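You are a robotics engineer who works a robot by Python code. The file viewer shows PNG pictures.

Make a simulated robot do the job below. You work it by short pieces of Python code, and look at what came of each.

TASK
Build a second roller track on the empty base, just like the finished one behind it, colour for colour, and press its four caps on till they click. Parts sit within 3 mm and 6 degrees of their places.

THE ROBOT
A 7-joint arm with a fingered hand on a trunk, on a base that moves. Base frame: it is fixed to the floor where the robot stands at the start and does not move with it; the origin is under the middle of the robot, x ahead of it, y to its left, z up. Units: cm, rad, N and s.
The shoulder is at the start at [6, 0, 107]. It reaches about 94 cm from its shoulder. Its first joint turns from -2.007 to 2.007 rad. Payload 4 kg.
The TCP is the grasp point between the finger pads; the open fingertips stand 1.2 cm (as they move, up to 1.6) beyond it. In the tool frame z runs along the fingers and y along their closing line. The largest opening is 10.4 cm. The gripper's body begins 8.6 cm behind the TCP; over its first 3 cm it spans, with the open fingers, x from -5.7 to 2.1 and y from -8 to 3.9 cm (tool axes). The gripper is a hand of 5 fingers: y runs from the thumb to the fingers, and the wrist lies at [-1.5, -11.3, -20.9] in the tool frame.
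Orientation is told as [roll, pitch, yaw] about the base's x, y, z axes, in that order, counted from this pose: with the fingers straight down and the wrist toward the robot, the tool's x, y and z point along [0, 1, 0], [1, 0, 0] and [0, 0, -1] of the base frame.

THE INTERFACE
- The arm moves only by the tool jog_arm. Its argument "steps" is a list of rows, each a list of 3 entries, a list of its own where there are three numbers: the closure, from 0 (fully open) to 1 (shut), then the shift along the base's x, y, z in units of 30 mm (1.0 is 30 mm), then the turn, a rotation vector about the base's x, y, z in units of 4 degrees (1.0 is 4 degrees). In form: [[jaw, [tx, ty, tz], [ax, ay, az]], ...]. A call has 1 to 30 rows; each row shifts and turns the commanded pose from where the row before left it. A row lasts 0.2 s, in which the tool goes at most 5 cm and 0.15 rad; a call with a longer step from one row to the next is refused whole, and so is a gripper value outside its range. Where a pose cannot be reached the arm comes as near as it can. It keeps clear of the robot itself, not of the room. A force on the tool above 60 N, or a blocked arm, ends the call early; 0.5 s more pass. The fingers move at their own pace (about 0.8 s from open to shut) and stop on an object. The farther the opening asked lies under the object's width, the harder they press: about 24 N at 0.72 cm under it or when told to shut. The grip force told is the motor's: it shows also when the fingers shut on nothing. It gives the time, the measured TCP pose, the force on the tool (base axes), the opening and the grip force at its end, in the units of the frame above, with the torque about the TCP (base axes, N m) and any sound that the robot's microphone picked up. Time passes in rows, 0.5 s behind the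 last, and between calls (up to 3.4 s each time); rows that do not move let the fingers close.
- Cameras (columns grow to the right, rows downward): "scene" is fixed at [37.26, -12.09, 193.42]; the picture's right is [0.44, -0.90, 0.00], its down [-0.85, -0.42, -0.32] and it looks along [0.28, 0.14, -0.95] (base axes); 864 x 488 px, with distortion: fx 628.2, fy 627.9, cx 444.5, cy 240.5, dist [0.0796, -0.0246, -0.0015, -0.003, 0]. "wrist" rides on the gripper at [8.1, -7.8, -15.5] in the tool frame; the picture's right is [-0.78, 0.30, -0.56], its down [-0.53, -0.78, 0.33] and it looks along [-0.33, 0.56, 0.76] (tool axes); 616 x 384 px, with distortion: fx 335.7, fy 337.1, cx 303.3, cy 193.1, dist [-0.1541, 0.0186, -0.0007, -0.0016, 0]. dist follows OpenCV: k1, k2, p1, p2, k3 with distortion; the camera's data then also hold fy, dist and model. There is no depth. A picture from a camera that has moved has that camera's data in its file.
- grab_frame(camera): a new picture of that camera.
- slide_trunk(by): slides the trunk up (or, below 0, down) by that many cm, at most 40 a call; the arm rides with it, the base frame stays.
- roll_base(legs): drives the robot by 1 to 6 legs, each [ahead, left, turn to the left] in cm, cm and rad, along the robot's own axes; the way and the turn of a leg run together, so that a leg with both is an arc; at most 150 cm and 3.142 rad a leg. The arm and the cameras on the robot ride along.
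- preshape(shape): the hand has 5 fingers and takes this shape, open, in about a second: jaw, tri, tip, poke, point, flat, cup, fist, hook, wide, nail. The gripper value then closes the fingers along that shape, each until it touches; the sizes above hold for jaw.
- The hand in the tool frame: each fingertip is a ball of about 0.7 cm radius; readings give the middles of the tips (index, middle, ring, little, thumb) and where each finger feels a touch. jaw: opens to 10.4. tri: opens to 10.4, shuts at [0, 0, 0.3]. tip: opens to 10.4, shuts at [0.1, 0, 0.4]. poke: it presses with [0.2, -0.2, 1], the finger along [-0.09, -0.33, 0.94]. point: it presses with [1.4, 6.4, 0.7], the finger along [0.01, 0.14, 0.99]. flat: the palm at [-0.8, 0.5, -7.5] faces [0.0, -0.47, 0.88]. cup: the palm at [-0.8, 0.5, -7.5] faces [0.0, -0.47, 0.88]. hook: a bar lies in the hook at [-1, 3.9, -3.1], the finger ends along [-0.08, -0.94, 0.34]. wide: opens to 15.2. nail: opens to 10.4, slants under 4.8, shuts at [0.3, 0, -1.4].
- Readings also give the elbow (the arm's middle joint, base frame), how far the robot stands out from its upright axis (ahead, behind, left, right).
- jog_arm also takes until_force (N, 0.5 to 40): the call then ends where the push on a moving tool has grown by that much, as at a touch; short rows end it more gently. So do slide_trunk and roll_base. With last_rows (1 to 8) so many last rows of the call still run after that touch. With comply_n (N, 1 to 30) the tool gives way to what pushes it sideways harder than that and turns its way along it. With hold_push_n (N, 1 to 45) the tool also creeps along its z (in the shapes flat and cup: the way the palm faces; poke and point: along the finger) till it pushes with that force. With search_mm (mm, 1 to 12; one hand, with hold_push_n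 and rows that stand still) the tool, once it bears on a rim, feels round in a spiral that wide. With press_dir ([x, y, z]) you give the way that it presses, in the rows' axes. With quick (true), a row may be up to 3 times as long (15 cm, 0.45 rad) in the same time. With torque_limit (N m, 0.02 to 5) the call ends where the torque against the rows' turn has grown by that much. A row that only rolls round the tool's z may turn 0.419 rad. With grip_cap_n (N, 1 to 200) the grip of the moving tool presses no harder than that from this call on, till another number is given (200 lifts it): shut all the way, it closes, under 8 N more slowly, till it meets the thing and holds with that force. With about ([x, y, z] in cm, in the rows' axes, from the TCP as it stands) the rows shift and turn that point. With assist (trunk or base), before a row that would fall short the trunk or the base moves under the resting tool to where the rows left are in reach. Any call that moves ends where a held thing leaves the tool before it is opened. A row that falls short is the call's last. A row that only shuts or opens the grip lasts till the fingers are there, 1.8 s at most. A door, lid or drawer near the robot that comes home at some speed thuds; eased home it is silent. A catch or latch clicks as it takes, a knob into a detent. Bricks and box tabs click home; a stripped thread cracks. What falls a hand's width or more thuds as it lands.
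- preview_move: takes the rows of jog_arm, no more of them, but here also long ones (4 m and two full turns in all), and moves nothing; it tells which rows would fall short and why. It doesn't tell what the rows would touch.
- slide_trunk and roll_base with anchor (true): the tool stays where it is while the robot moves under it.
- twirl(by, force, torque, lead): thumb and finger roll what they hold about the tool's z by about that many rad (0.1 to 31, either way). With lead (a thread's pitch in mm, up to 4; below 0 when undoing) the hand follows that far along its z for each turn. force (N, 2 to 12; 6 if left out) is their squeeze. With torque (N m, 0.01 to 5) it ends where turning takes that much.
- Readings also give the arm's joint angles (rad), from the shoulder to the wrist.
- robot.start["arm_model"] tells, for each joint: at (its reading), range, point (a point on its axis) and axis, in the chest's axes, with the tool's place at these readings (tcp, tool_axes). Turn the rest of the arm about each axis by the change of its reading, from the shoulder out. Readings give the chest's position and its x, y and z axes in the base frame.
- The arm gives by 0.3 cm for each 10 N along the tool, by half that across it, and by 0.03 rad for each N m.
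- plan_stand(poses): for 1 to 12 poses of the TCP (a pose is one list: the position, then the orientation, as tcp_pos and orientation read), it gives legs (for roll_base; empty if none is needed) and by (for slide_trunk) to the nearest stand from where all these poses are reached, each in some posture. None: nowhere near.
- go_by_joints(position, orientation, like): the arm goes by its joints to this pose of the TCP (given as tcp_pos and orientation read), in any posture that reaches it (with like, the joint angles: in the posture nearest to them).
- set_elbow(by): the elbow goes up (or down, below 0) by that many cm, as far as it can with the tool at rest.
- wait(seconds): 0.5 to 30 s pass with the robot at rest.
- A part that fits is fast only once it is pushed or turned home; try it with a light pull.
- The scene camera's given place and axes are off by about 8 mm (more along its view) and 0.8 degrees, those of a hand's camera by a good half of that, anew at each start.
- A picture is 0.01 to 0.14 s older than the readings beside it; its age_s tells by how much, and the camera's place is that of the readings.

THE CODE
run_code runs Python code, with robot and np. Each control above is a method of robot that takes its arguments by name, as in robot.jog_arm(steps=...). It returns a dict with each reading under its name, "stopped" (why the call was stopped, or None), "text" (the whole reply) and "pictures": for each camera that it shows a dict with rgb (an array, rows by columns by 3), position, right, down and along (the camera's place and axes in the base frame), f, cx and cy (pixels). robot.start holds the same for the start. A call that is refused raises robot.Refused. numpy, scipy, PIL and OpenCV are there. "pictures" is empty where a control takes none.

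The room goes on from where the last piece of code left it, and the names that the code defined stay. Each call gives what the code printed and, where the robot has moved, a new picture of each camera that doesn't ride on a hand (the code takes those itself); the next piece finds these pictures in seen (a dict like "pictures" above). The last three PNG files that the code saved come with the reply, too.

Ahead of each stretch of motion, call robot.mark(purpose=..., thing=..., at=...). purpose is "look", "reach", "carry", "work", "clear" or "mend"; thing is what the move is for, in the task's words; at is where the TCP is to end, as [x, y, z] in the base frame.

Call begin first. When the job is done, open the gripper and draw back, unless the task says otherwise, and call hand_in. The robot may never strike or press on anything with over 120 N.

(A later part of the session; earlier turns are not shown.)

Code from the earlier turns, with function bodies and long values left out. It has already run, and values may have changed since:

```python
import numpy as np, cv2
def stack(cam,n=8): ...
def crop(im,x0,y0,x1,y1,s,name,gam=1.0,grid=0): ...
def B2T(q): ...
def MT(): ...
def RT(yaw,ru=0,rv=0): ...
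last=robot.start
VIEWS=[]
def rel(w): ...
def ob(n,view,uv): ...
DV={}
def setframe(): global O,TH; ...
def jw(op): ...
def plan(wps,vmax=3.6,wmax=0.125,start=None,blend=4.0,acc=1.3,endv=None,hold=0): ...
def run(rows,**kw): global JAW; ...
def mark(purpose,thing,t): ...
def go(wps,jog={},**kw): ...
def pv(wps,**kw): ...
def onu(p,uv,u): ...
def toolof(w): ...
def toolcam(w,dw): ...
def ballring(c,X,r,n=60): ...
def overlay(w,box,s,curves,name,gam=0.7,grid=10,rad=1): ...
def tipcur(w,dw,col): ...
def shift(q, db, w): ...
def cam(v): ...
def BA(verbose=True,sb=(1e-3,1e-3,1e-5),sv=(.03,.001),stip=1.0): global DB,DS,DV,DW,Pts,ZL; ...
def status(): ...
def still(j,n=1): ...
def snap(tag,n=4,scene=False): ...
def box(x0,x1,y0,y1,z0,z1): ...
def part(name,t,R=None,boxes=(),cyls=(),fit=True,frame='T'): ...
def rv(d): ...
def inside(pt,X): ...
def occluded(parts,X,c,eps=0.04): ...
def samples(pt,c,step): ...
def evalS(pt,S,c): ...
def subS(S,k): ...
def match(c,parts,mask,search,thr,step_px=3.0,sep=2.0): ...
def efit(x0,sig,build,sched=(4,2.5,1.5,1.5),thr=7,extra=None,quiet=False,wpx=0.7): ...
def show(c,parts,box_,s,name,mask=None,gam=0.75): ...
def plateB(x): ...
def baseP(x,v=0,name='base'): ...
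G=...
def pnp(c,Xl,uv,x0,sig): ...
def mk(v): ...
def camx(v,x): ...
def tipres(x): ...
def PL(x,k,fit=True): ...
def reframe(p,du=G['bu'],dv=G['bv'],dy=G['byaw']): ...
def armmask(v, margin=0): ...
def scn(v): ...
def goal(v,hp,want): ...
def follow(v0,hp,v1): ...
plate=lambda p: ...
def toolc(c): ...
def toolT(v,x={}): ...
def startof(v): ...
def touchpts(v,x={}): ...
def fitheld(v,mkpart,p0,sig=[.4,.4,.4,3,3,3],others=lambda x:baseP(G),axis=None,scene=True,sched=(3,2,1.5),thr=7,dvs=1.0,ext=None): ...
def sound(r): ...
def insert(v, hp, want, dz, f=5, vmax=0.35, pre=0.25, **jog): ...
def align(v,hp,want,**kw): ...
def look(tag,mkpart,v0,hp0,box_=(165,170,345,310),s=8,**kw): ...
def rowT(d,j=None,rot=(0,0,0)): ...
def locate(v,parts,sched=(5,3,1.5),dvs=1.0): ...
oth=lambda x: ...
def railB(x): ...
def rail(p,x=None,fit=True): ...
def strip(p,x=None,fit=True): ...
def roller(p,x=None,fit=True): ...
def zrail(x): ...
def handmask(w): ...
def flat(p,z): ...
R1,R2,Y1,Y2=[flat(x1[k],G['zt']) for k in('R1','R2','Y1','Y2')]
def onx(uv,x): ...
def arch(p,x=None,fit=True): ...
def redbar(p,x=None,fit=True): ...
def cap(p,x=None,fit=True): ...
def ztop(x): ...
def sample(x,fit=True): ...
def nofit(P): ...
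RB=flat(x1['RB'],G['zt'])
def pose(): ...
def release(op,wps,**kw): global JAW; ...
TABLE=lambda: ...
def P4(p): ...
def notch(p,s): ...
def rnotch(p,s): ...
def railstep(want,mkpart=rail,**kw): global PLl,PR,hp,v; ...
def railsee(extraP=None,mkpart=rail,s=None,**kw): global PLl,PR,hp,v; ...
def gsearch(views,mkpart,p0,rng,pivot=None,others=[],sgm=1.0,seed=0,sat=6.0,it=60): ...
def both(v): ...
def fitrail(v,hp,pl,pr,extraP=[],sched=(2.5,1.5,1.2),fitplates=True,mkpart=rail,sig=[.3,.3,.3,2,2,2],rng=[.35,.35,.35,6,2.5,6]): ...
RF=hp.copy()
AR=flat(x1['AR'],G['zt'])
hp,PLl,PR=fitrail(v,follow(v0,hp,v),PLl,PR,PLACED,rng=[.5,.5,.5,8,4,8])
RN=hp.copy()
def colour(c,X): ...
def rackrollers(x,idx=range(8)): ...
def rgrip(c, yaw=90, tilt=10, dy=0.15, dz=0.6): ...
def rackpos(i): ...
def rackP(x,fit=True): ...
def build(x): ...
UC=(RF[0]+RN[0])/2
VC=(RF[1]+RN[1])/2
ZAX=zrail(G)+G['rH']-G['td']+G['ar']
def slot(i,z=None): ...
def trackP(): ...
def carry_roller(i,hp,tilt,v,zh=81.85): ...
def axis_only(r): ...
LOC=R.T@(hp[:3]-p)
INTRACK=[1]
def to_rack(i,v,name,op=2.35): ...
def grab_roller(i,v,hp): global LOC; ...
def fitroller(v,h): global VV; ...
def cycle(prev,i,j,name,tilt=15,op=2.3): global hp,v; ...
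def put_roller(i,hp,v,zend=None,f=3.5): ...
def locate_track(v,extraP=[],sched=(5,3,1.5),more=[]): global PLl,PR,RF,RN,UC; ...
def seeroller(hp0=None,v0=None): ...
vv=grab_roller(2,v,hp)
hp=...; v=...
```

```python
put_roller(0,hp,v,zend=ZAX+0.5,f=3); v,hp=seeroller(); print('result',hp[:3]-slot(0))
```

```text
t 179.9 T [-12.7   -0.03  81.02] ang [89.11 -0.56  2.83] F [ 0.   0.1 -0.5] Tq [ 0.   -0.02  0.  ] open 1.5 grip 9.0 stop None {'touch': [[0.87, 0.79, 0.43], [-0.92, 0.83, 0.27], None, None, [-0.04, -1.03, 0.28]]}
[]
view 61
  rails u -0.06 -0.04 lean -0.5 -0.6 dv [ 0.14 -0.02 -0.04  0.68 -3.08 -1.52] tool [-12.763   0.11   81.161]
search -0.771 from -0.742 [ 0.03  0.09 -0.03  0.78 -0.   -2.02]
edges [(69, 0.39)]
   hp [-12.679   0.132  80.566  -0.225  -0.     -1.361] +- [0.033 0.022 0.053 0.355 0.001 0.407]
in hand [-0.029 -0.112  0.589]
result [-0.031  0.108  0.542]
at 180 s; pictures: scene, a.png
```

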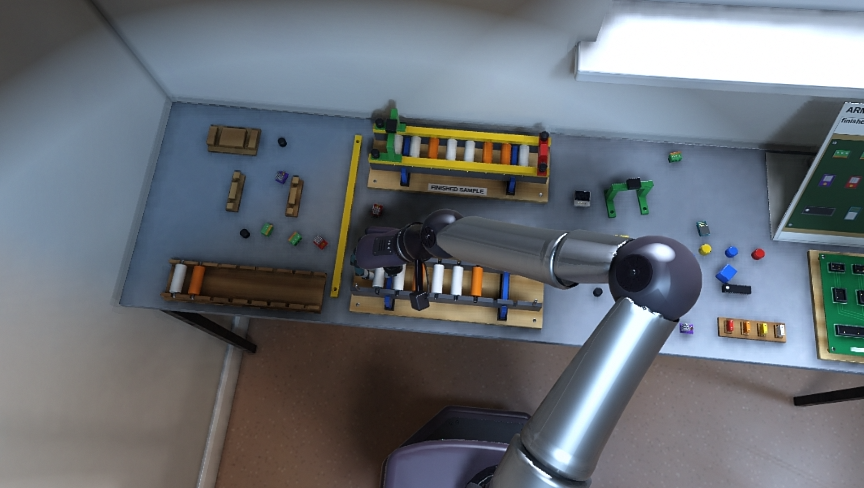

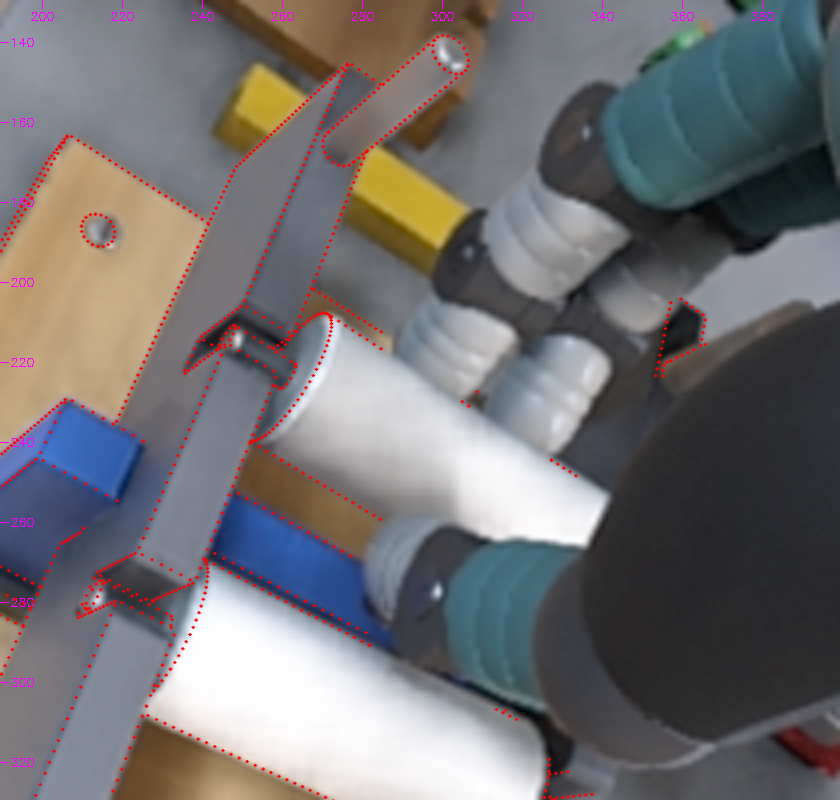

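```python
def cycle(prev,i,j,name,tilt=15,op=2.3,zend=None):
    global v,hp
    INTRACK.append(prev)
    v,hp=to_rack(i,v,name,op)
    if np.linalg.norm(hp[:3]-rackpos(i))>0.25: print('ROLLER OFF'); return
    vv=grab_roller(i,v,hp)
    if vv is None: return
    v=vv; carry_roller(j,hp,tilt,v,zh=82.4); v,hp=seeroller()
    if np.linalg.norm(hp[:3]-slot(j,82.4))>0.6 or sum(t is not None for t in last['touch'])<3: print('CARRY OFF'); return
    put_roller(j,hp-[0,-0.03,0,0,0,0],v,zend,3); v,hp=seeroller(); print('result',hp[:3]-slot(j))
cycle(0,1,6,'orange roller',tilt=4,zend=ZAX+0.52)
```

```text
t 184.6 T [-47.88  -3.11  77.35] ang [90.14  0.02 13.05] F [ 0.1  0.5 -1.1] Tq [ 0.02  0.02 -0.02] open 2.42 grip 0.1 stop None {}
view 62
edges [(166, 0.77)]
  dv [ 0.042 -0.027 -0.131 -2.819 -0.368  0.297] tool [-47.924  -3.122  77.511]
edges [(81, 0.39)]
   p [-48.045  -3.024  75.043   0.      0.      0.248] +- [0.019 0.014 0.019 0.001 0.001 0.331]
colour [161.  71.  23.] orange
t 186.0 T [-47.81  -3.    75.72] ang [90.15  0.1  13.14] F [0.7 0.7 0.2] Tq [ 0.02  0.02 -0.03] open 2.42 grip 0.0 stop None {}
t 187.4 T [-47.8   -3.    75.71] ang [90.08  0.11 13.13] F [ 0.1 -0.7  0.7] Tq [0.02 0.   0.  ] open 1.58 grip 9.4 stop None {'mean force': [-0.13, 0.21, 0.11], 'touch': [[0.79, 0.98, 0.49], [-0.94, 1.06, 0.5], None, None, [0.09, -1.0, 0.43]]}
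view 63
edges [(202, 0.62)]
  dv [-0.052 -0.041  0.057  0.735  0.934 -1.359] tool [-47.88   -2.988  75.726]
LOC [0.036 0.005 0.703]
t 192.9 T [ 9.02  0.05 83.04] ang [89.72 -0.24  3.83] F [ 0.5  0.6 -0.1] Tq [ 0.02 -0.01  0.03] open 1.59 grip 8.7 stop None {'touch': [[0.8, 0.9, 0.48], [-0.94, 1.03, 0.55], None, None, [0.01, -1.0, 0.39]]}
view 64
  rails u -0.07 -0.03 lean -0.7 -0.9 dv [-0.02  0.02 -0.03 -1.11 -2.1  -0.95] tool [ 8.948  0.063 83.062]
search -0.742 from -0.695 [-0.07  0.13 -0.14  0.75  0.   -0.39]
edges [(85, 0.49)]
   hp [ 8.902  0.097 82.328  0.118 -0.    -0.346] +- [0.033 0.02  0.052 0.322 0.001 0.354]
in hand [-0.036 -0.004  0.735]
t 194.6 T [ 9.07  0.03 81.18] ang [90.22 -0.36  3.79] F [-0.2  0.7  0.2] Tq [-0.02 -0.   -0.02] open 1.59 grip 8.9 stop None {'touch': [[0.8, 0.97, 0.48], [-0.92, 0.86, 0.47], None, None, [0.0, -1.0, 0.39]]}
[]
view 65
  rails u -0.08 -0.03 lean -0.6 -1.0 dv [ 0.    0.03 -0.01 -0.83 -3.08  0.09] tool [ 8.981  0.074 81.272]
search -0.806 from -0.797 [-0.01  0.05 -0.06  0.82 -0.   -0.11]
edges [(67, 0.5)]
   hp [ 8.935  0.038 80.563 -0.059 -0.     0.903] +- [0.034 0.023 0.053 0.361 0.001 0.397]
in hand [ 0.034 -0.004  0.711]
result [-0.013  0.014  0.538]
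at 195 s; pictures: scene, b.png, a.png
```

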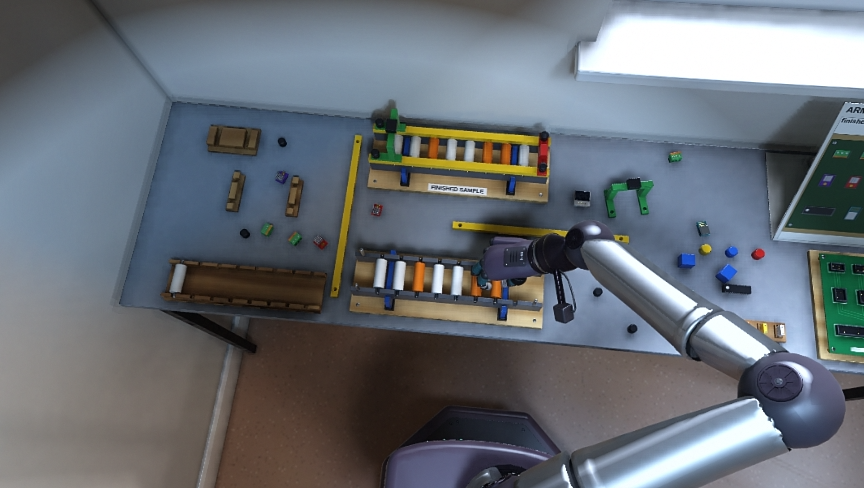

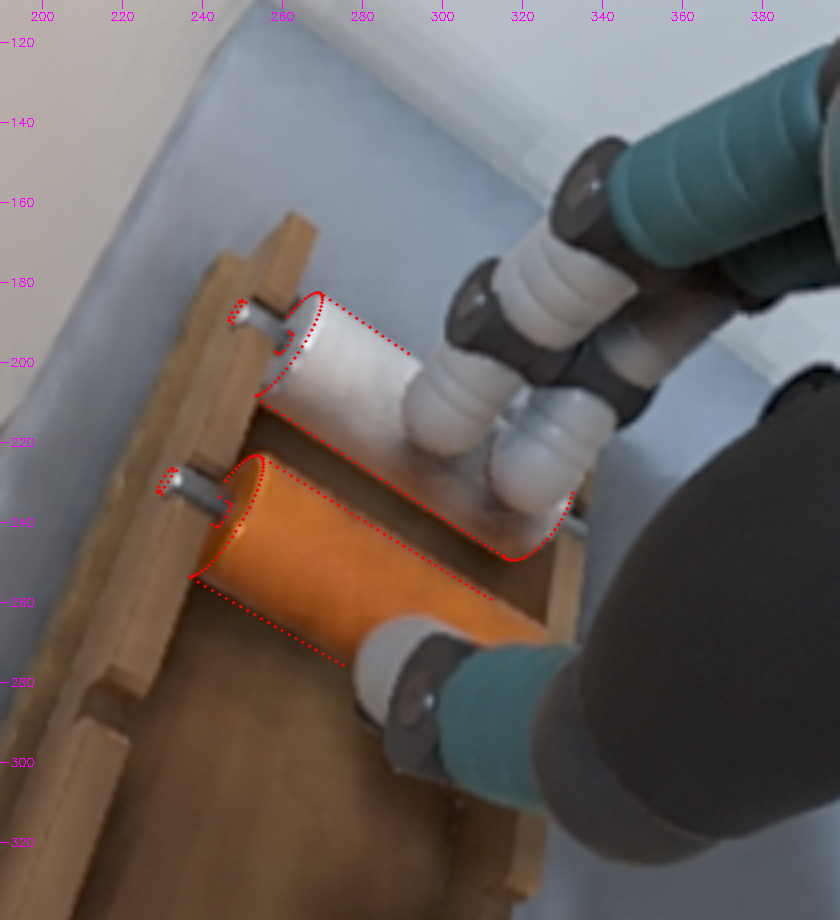

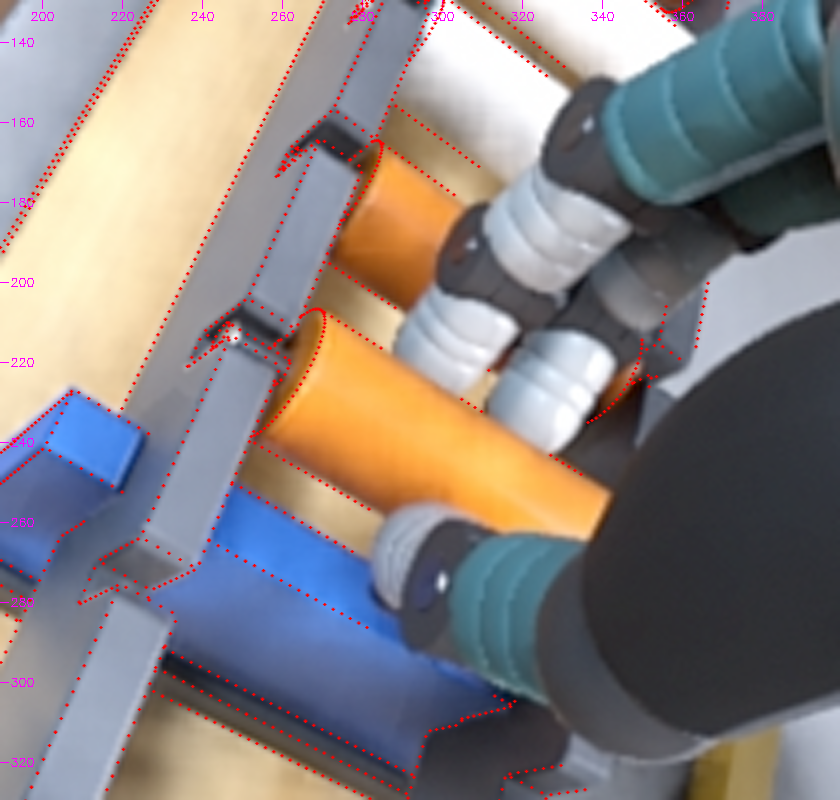

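```python
import inspect
print(pose())
```

```text
(array([67.65 , -7.667, 81.179]), array([[-0.937, -0.349, -0.029],
       [-0.35 ,  0.935,  0.06 ],
       [ 0.006,  0.066, -0.998]]))
at 195 s; pictures: none, as the robot has not moved
```

```python
from PIL import Image
s=stack('scene',3); Image.fromarray(np.clip(s['rgb'],0,255).astype(np.uint8)).resize((1728,976),Image.LANCZOS).save('s.png')
w=stack('wrist',3); Image.fromarray(np.clip(w['rgb'],0,255).astype(np.uint8)).resize((1232,768),Image.LANCZOS).save('w.png')
print(last['text'])
```

```text
clock: 194.6
tcp_pos: [67.68, -7.75, 81.12]
orientation: [0.007, -0.064, 1.929]
force: [0.6, 0.4, 0.2]
ft_torque: [-0.01, 0.02, -0.02]
opening: 1.59
finger_force: 8.9
shape: tri
fingertips: [[0.83, 1.4, 0.37], [-0.9, 1.5, 0.23], [-2.51, -0.49, -6.51], [-3.72, -0.57, -7.02], [0.06, -1.57, 0.32]]
touch: [[0.8, 0.97, 0.48], [-0.92, 0.86, 0.47], -, -, [0.0, -1.0, 0.39]]
joint angles: [1.019, 1.148, 1.028, 1.887, -0.342, 0.712, -1.569]
elbow: [57.95, -43.46, 121.22]
joints allow a turn about the tool's z of: [6.283, -2.618]
trunk travel left (down, up): [-65.1, 33.9]
robot x, y, heading: [27.48, -25.84, 0.353]
stands out: [50.3, 27.6, 27.6, 35.7]
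chest position: [27.58, -25.73, 107.06]
chest axes: [[0.937, 0.3492, -0.0014], [-0.3492, 0.937, 0.0003], [0.0014, 0.0002, 1.0]]
at 195 s; pictures: s.png, w.png
```

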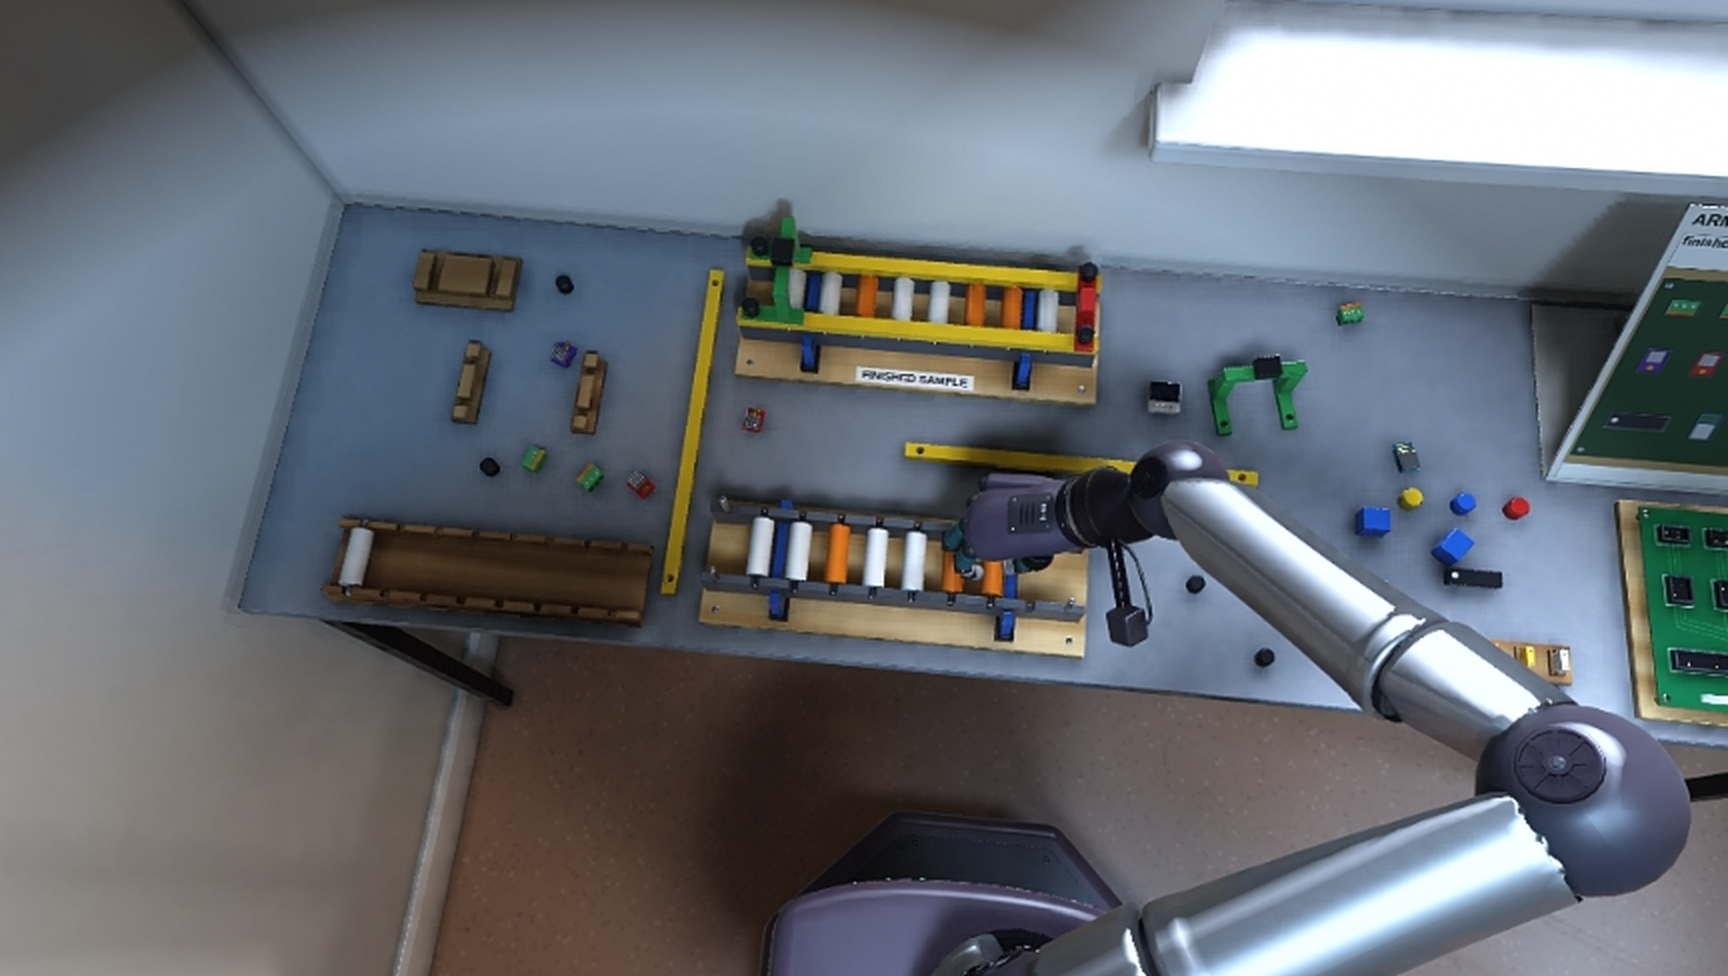

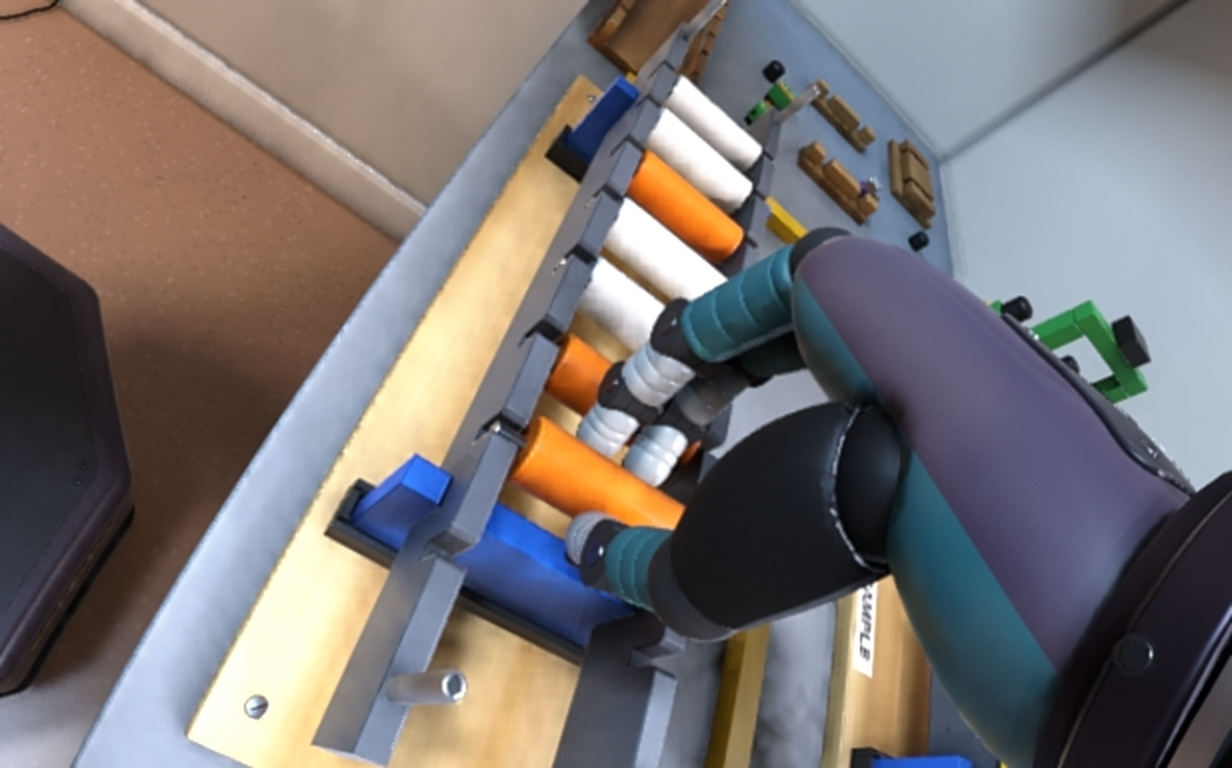

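```python
p,R=toolT(v); t,Rg=rgrip(rackpos(0),tilt=13,dy=0.0,dz=0.62); print(t)
wps=[((p[0]+0.3,p[1],87.0),MT().T@R,None,3.2),((-24,-1.8,87.0),Rg,None,5),((t[0],t[1],82),Rg,None,4),(t+[0,0,2.0],Rg,jw(2.4))]
rows=plan(wps,start=startof(v)); print(len(rows))
print(robot.preview_move(steps=rows)['text'].split('\nfingertips')[0])
rows=plan(wps[:-1]+[(t,Rg,None)],start=startof(v)); print(robot.preview_move(steps=rows)['text'].split('\nfingertips')[0])
```

```text
[-51.42   -3.016  75.645]
23
every row is in reach
every row is in reach
at 195 s; pictures: scene
```

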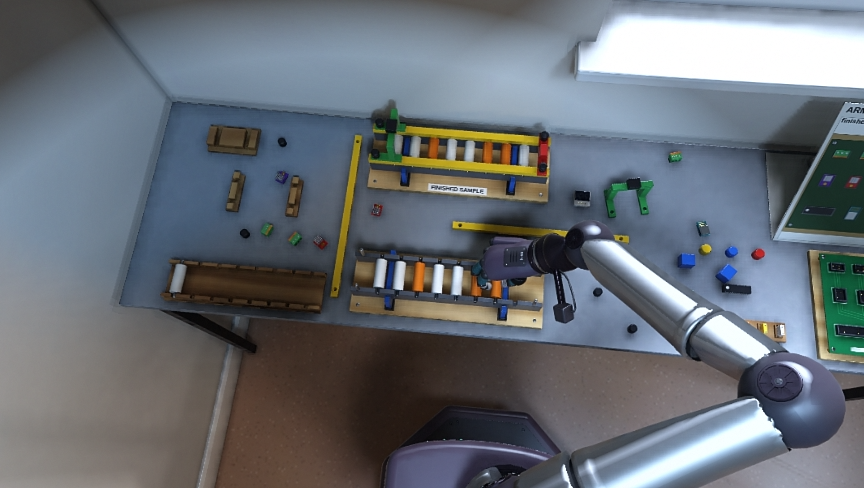

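```python
INTRACK.append(6)
v,hp=to_rack(0,v,'white roller',2.3)
print(hp, hp[:3]-rackpos(0)); print(sound(last))
```

```text
t 201.3 T [-51.2   -3.05  77.59] ang [89.97 -0.21 12.83] F [ 0.9  1.2 -0.3] Tq [ 0.02  0.02 -0.05] open 2.34 grip 0.0 stop None {}
view 66
edges [(82, 0.34)]
  dv [-0.015  0.047 -0.031  0.72   0.586 -0.657] tool [-51.267  -3.036  77.638]
edges [(82, 0.31)]
   p [-51.564  -3.017  75.039   0.     -0.      0.147] +- [0.018 0.015 0.019 0.001 0.001 0.303]
colour [172. 171. 172.] white
[-51.564  -3.017  75.039   0.     -0.      0.147] [-0.005 -0.002 -0.002]
[]
at 201 s; pictures: scene, b.png
```

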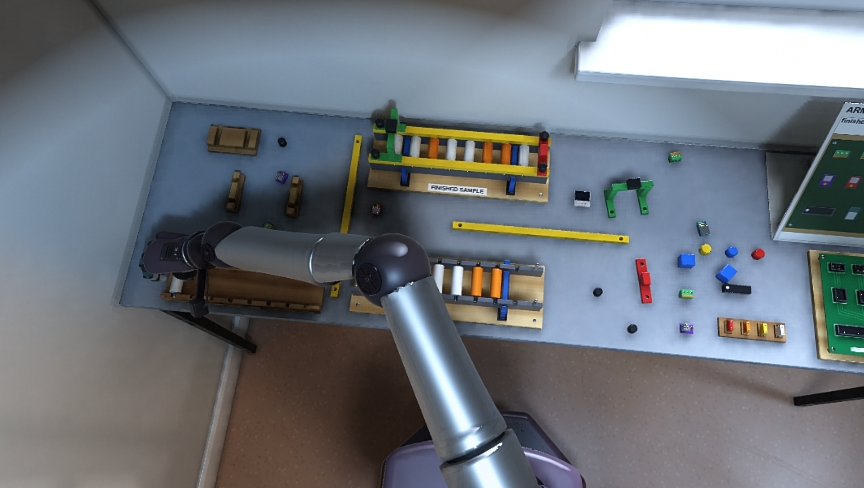

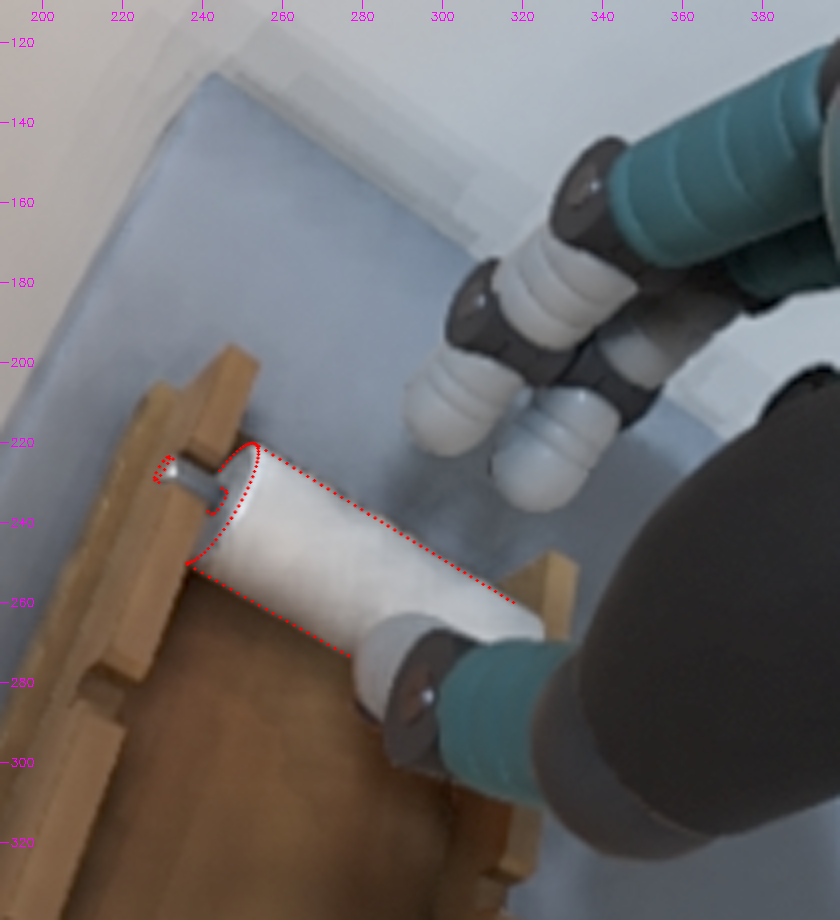

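```python
vv=grab_roller(0,v,hp)
if vv is not None:
    v=vv; carry_roller(7,hp,8,v,zh=82.4); v,hp=seeroller()
    print(hp, hp[:3]-slot(7,82.4))
```

```text
t 202.7 T [-51.47  -2.97  75.6 ] ang [90.01  0.12 12.75] F [-0.6  0.3 -0.3] Tq [-0.03  0.01 -0.02] open 2.34 grip 0.0 stop None {}
t 204.2 T [-51.42  -3.07  75.54] ang [90.02  0.16 12.77] F [-0.1 -0.4 -0.6] Tq [ 0.01 -0.03 -0.02] open 1.56 grip 9.5 stop None {'mean force': [-0.25, 0.31, 0.27], 'touch': [[0.82, 1.07, 0.53], [-0.76, 0.99, 0.47], None, None, [-0.04, -1.09, 0.4]]}
view 67
edges [(128, 0.52)]
  dv [ 0.126  0.041 -0.011  0.373 -1.108  0.149] tool [-51.43   -2.966  75.625]
LOC [0.053 0.001 0.6  ]
t 209.8 T [12.65  0.12 82.95] ang [90.07 -0.18  8.24] F [-0.4  0.   0.1] Tq [ 0.03 -0.01  0.  ] open 1.58 grip 9.1 stop None {'touch': [[0.93, 0.94, 0.46], [-0.86, 0.93, 0.49], None, None, [0.17, -0.98, 0.42]]}
view 68
  rails u -0.05 -0.03 lean -0.4 -1.3 dv [-0.1  -0.03 -0.07 -0.45 -2.17 -1.54] tool [12.59   0.102 82.98 ]
search -0.808 from -0.79 [-0.05  0.05 -0.12  0.8   0.   -2.54]
edges [(84, 0.61)]
   hp [12.518  0.039 82.368  0.176 -0.    -1.934] +- [0.037 0.02  0.049 0.339 0.001 0.41 ]
in hand [ 0.062 -0.017  0.617]
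[12.518  0.039 82.368  0.176 -0.    -1.934] [-0.045  0.015 -0.032]
at 210 s; pictures: scene, a.png
```

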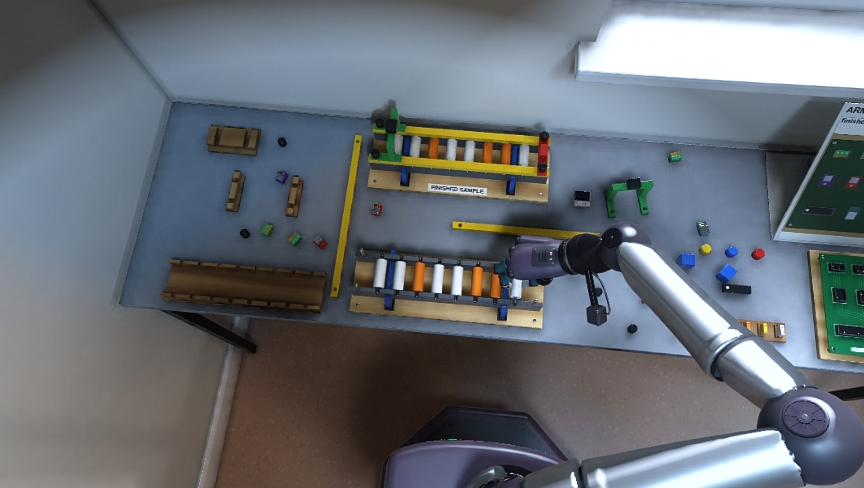

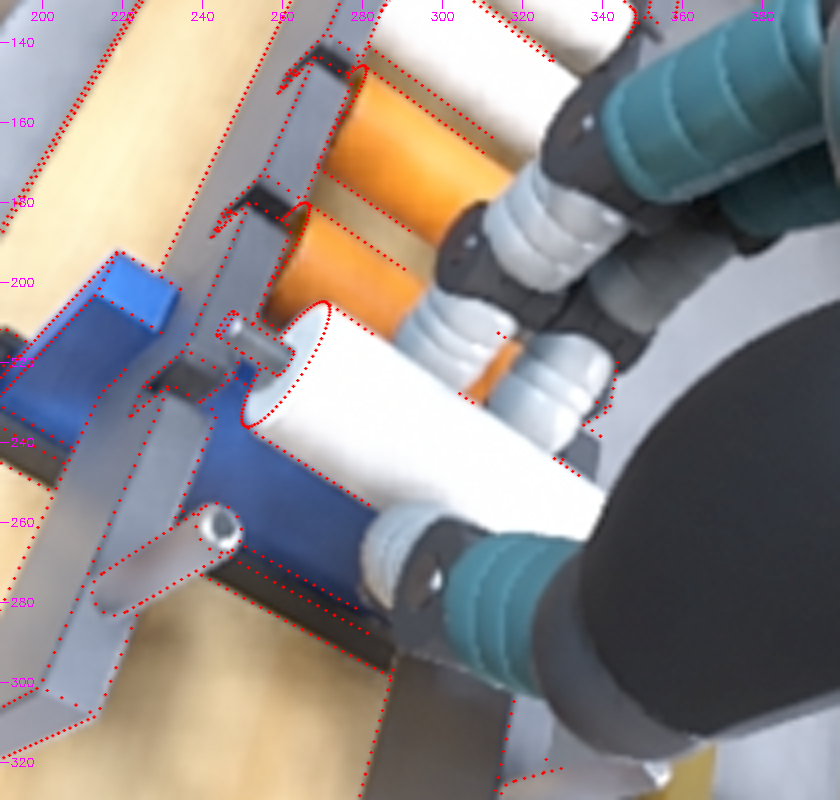

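```python
put_roller(7,hp-[0,-0.03,0,0,0,0],v,ZAX+0.42,3); v,hp=seeroller(); print('result',hp[:3]-slot(7))
```

```text
t 211.7 T [12.62  0.08 80.99] ang [91.84 -0.53  8.27] F [ 1.4  0.4 -0.1] Tq [ 0.02 -0.02 -0.07] open 1.48 grip 9.1 stop None {'touch': [[0.81, 0.89, 0.52], [-0.88, 0.87, 0.52], None, None, [-0.06, -1.09, 0.4]]}
[]
view 69
  rails u -0.08 -0.05 lean -0.6 -1.6 dv [ 0.06 -0.    0.04 -2.48 -1.4  -0.98] tool [12.513  0.188 81.062]
search -0.834 from -0.805 [ 0.05  0.05 -0.05  1.5  -0.   -1.81]
edges [(60, 0.47)]
   hp [12.5    0.134 80.466 -0.122  0.     1.456] +- [0.037 0.021 0.049 0.371 0.001 0.432]
in hand [ 0.051 -0.073  0.592]
result [-0.033  0.111  0.441]
at 212 s; pictures: scene, a.png
```

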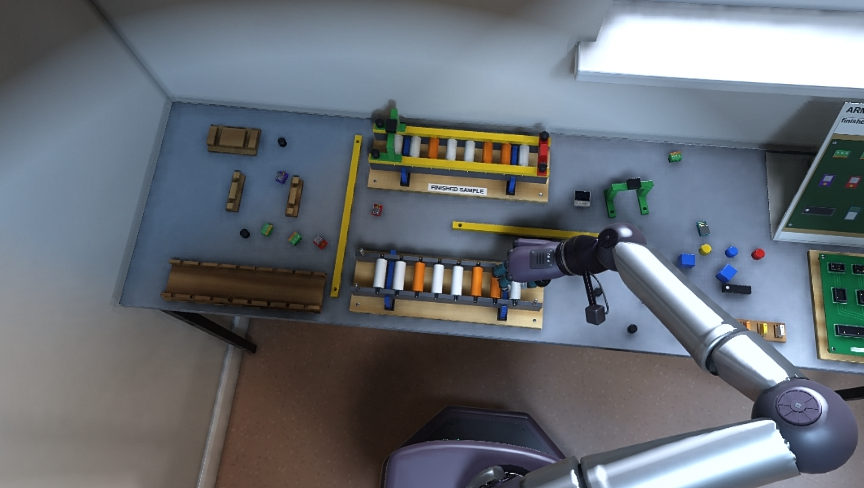

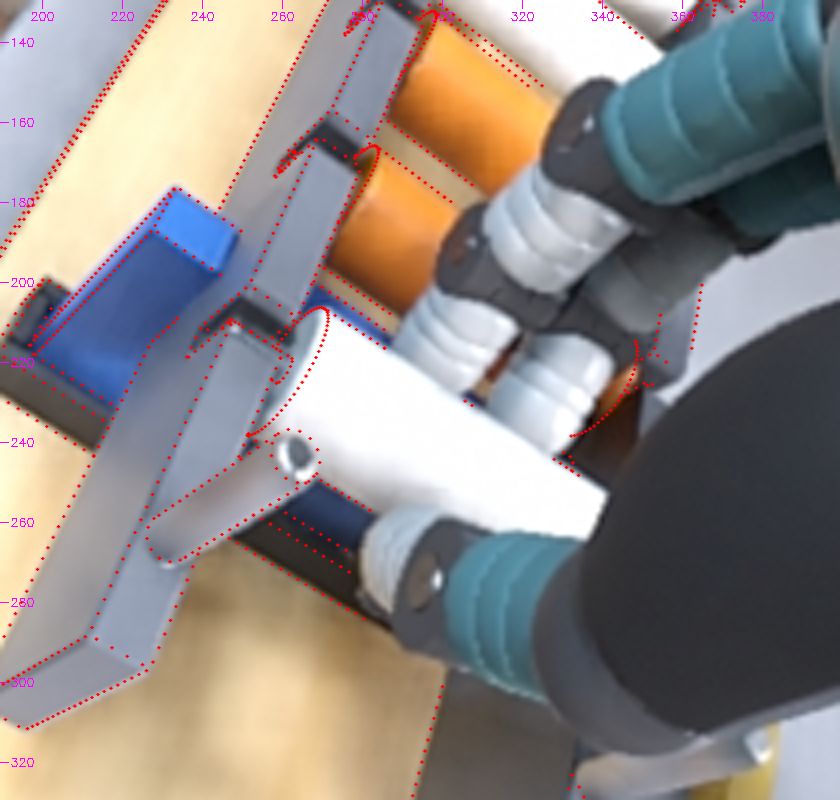

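```python
c=scn(66); am=armmask(66)
x=efit({'y':Y1,'a':AR,'r':RB},{'y':[.3,.3,.001,.001,.001,1],'a':[.3,.3,.001,.001,.001,2],'r':[.3,.3,.001,.001,.001,2]},lambda x:[(c,[strip(x['y']),arch(x['a']),redbar(x['r'])],am)],sched=(3,2,1.5))
Y1=x['y']
print(B2T(cam('S')['position']))
p,R=toolT(v); t=np.array([Y1[0],Y1[1],74.3]); Rg=RT(Y1[5])
wps=[((p[0]+0.4,p[1],86.8),RT(80,0,6),None,2.5),((t[0],t[1],86.8),RT(20),None,5),(t+[0,0,2.6],Rg,jw(2.6))]
rows=plan(wps,start=startof(v)); print(len(rows)); print(robot.preview_move(steps=rows)['text'].split('\nfingertips')[0])
for w in [((0,3.39,82.4),RT(0),None),((0,-3.34,82.4),RT(0),None),((-21.78,13.85,74.3),RT(90),None)]:
    rows=plan(wps+[w],start=startof(v),vmax=8,acc=8,wmax=0.3); print(len(rows),robot.preview_move(steps=rows)['text'].split('\nfingertips')[0])
print([ (i,w['tag']) for i,w in enumerate(VIEWS)])
```

```text
edges [(229, 0.24)]
   y [17.233 13.211 73.027  0.     0.     0.039] +- [0.039 0.021 0.001 0.001 0.001 0.118]
   a [ 34.724  19.528  73.027  -0.      0.    100.845] +- [0.029 0.028 0.001 0.001 0.001 0.425]
   r [37.779  5.172 73.027 -0.     0.     8.098] +- [0.028 0.038 0.001 0.001 0.001 0.579]
[  3.353 -30.072 192.83 ]
16
every row is in reach
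9 every row is in reach
10 every row is in reach
12 every row is in reach
[(0, 'start'), (1, 'A0'), (2, 'p1above'), (3, 'p1pre'), (4, 'p1grip'), (5, 'p1over'), (6, 'p1rim'), (7, 'p1in'), (8, 'p1up'), (9, 'p1re'), (10, 'p1re2'), (11, 'p1mouth'), (12, 'p1seat'), (13, 'p1done'), (14, 'p2above'), (15, 'p2grip'), (16, 'p2over'), (17, 'p2rim'), (18, 'p2seat'), (19, 'r1above'), (20, 'r1pre'), (21, 'r1grip'), (22, 'r1over'), (23, 'r1rim'), (24, 'rail'), (25, 'rail'), (26, 'rail'), (27, 'rail'), (28, 'r1done'), (29, 'B0'), (30, 'r2above'), (31, 'r2grip'), (32, 'r2over'), (33, 'rail'), (34, 'rail'), (35, 'r2done'), (36, 'ro1above'), (37, 'ro1pre'), (38, 'ro1grip'), (39, 'ro'), (40, 'ro'), (41, 'above'), (42, 'grip'), (43, 'ro'), (44, 'ro'), (45, 'above'), (46, 'grip'), (47, 'ro'), (48, 'ro'), (49, 'above'), (50, 'grip'), (51, 'ro'), (52, 'ro'), (53, 'above'), (54, 'grip'), (55, 'ro'), (56, 'ro'), (57, 'ro'), (58, 'above'), (59, 'grip'), (60, 'ro'), (61, 'ro'), (62, 'above'), (63, 'grip'), (64, 'ro'), (65, 'ro'), (66, 'above'), (67, 'grip'), (68, 'ro'), (69, 'ro')]
at 212 s; pictures: scene
```

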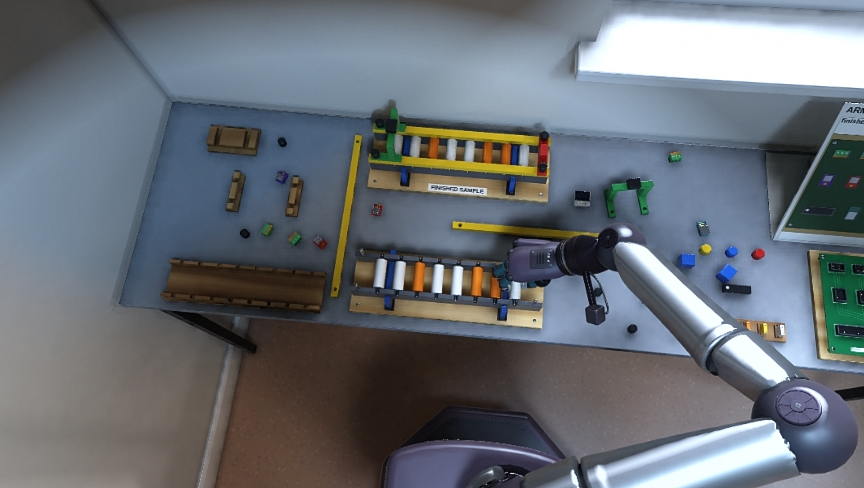

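```python
crop(VIEWS[33],0,0,616,384,2,'a.png'); crop(VIEWS[33]['scene'],300,150,760,400,3,'b.png'); print(toolT(33), VIEWS[33]['read']['shape'],VIEWS[33]['read']['opening'])
print(Y2, jw(2.3))
```

```text
(array([-0.283, -3.407, 81.846]), array([[-0.971, -0.239,  0.004],
       [-0.239,  0.97 ,  0.034],
       [-0.012,  0.032, -0.999]])) jaw 0.29
[-21.782  13.848  73.027   0.      0.     90.002] 0.7788461538461539
at 212 s; pictures: a.png, b.png
```

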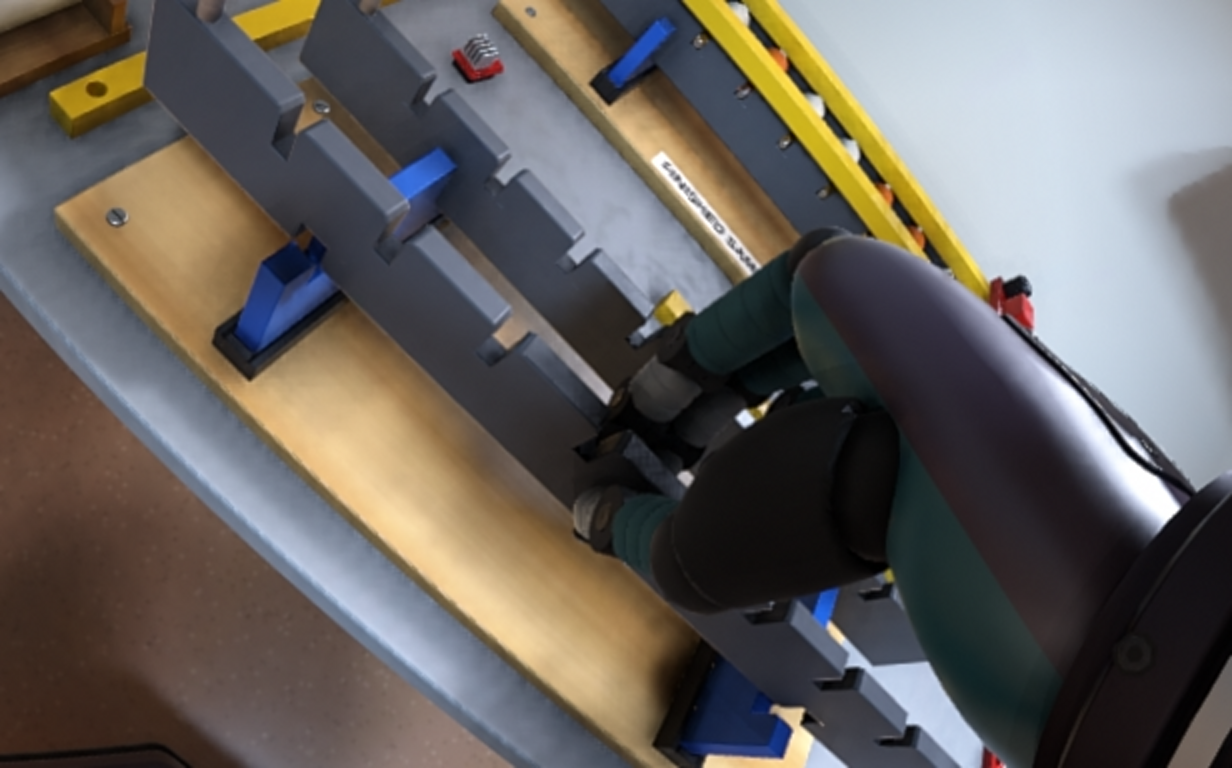

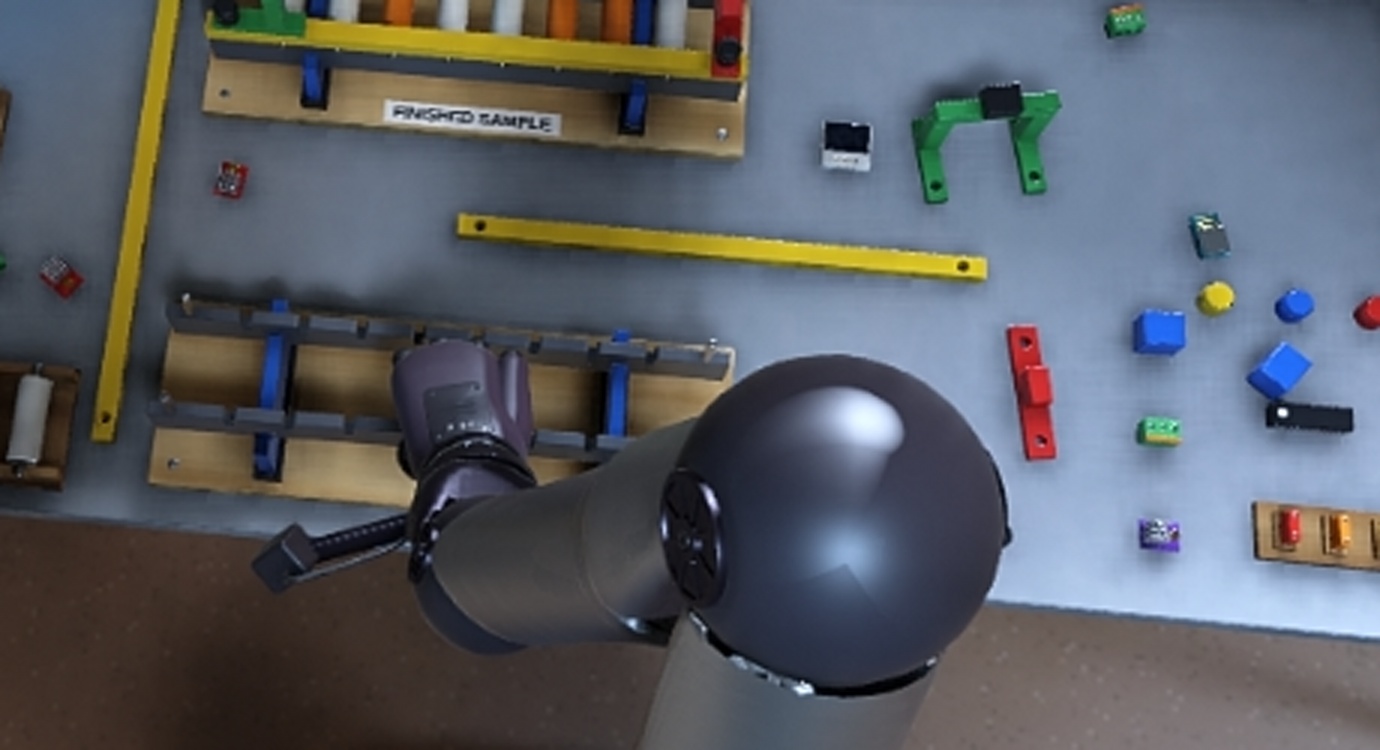

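```python
INTRACK.append(7)
p,R=toolT(v); t=np.array([Y1[0],Y1[1],74.3]); Rg=RT(Y1[5])
mark('clear','white roller',(p[0]+0.4,p[1],86.5))
wps=[((p[0]+0.35,p[1],87.2),RT(86,0,7),None,2.6),((t[0],t[1],87.2),RT(25),jw(2.6),5),(t+[0,0,2.4],Rg,jw(2.6))]
rows=release(2.25,wps,start=startof(v)); print(len(rows))
mark('reach','yellow strip',t); r=run(rows); print(sound(r))
snap('y1above',4,True); v=len(VIEWS)-1
P=trackP()+sample(G)
locate(v,P+nofit([strip(Y1)]))
x=efit({'y':Y1},{'y':[.2,.2,.001,.001,.001,.5]},lambda x:[(cam(v),nofit(trackP()+sample(G))+[strip(x['y'])],mk(v)),(scn(v),[strip(x['y'])],armmask(v))],sched=(3,1.5))
show(cam(v),trackP()+sample(G)+[strip(x['y'])],(0,0,616,384),2,'a.png',mk(v),0.8)
```

```text
18
t 216.6 T [17.26 13.15 76.66] ang [ 0.35 -0.32  0.13] F [-0.6 -0.3  0.4] Tq [ 0.04 -0.    0.03] open 2.44 grip 0.1 stop None {}
[]
view 70
edges [(1041, 0.56)]
  dv [ 0.067 -0.04  -0.041 -4.374  6.22   1.817] tool [17.104 13.263 76.668]
edges [(442, 0.17), (22, 0.22)]
   y [17.238 13.249 73.027  0.     0.     0.075] +- [0.01  0.003 0.001 0.001 0.001 0.014]
at 217 s; pictures: scene, a.png
```

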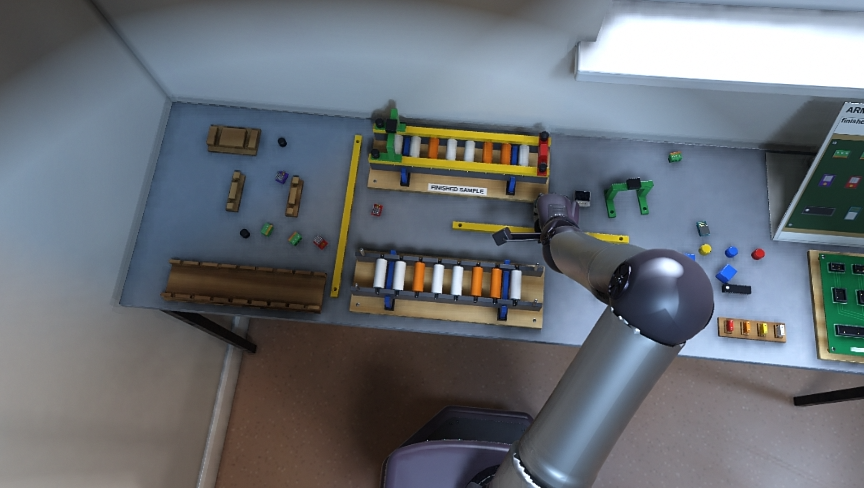

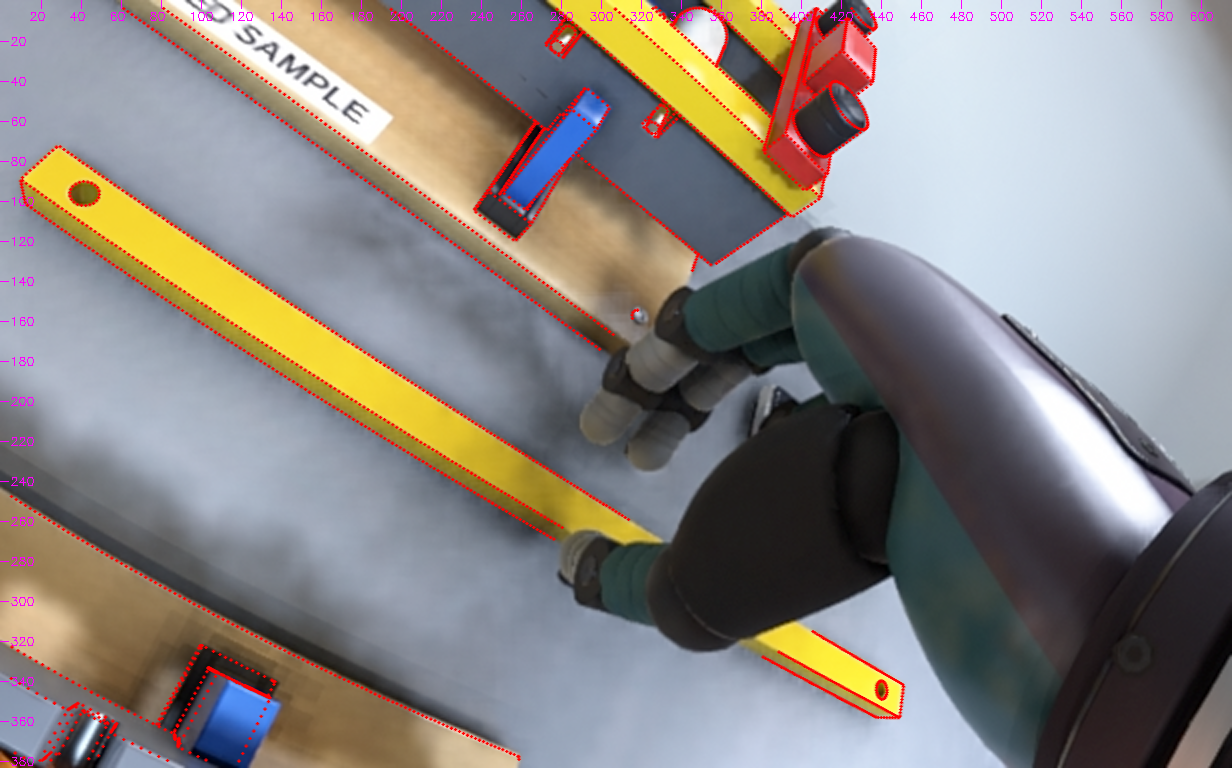

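```python
Y1=x['y']; crop(cam(v),10,60,90,130,10,'b.png',0.8)
t=np.array([Y1[0],Y1[1]+0.0,74.29]); Rg=RT(Y1[5],0,0)
r=run(plan([(t+[0,0,1.2],Rg,jw(2.5),0.5),(t,Rg,jw(2.4))],start=startof(v),vmax=0.6,acc=0.6),until_force=3)
snap('y1pre',3,False); v=len(VIEWS)-1
locate(v,trackP()+sample(G)+[strip(Y1)])
print(last['fingertips'])
```

```text
t 218.2 T [17.55 13.16 74.24] ang [-0.07  0.16 -0.26] F [-0.  -0.6  0.1] Tq [ 0.01 -0.   -0.04] open 2.37 grip 0.0 stop None {}
view 71
edges [(1317, 0.33)]
  dv [ 0.053 -0.207 -0.151  1.309  6.757  3.672] tool [17.325 13.215 74.405]
[[0.91, 1.9, 0.42], [-0.88, 1.79, 0.46], [-2.52, -0.73, -5.49], [-3.66, -0.79, -6.19], [-0.03, -1.96, 0.34]]
at 218 s; pictures: scene, b.png
```

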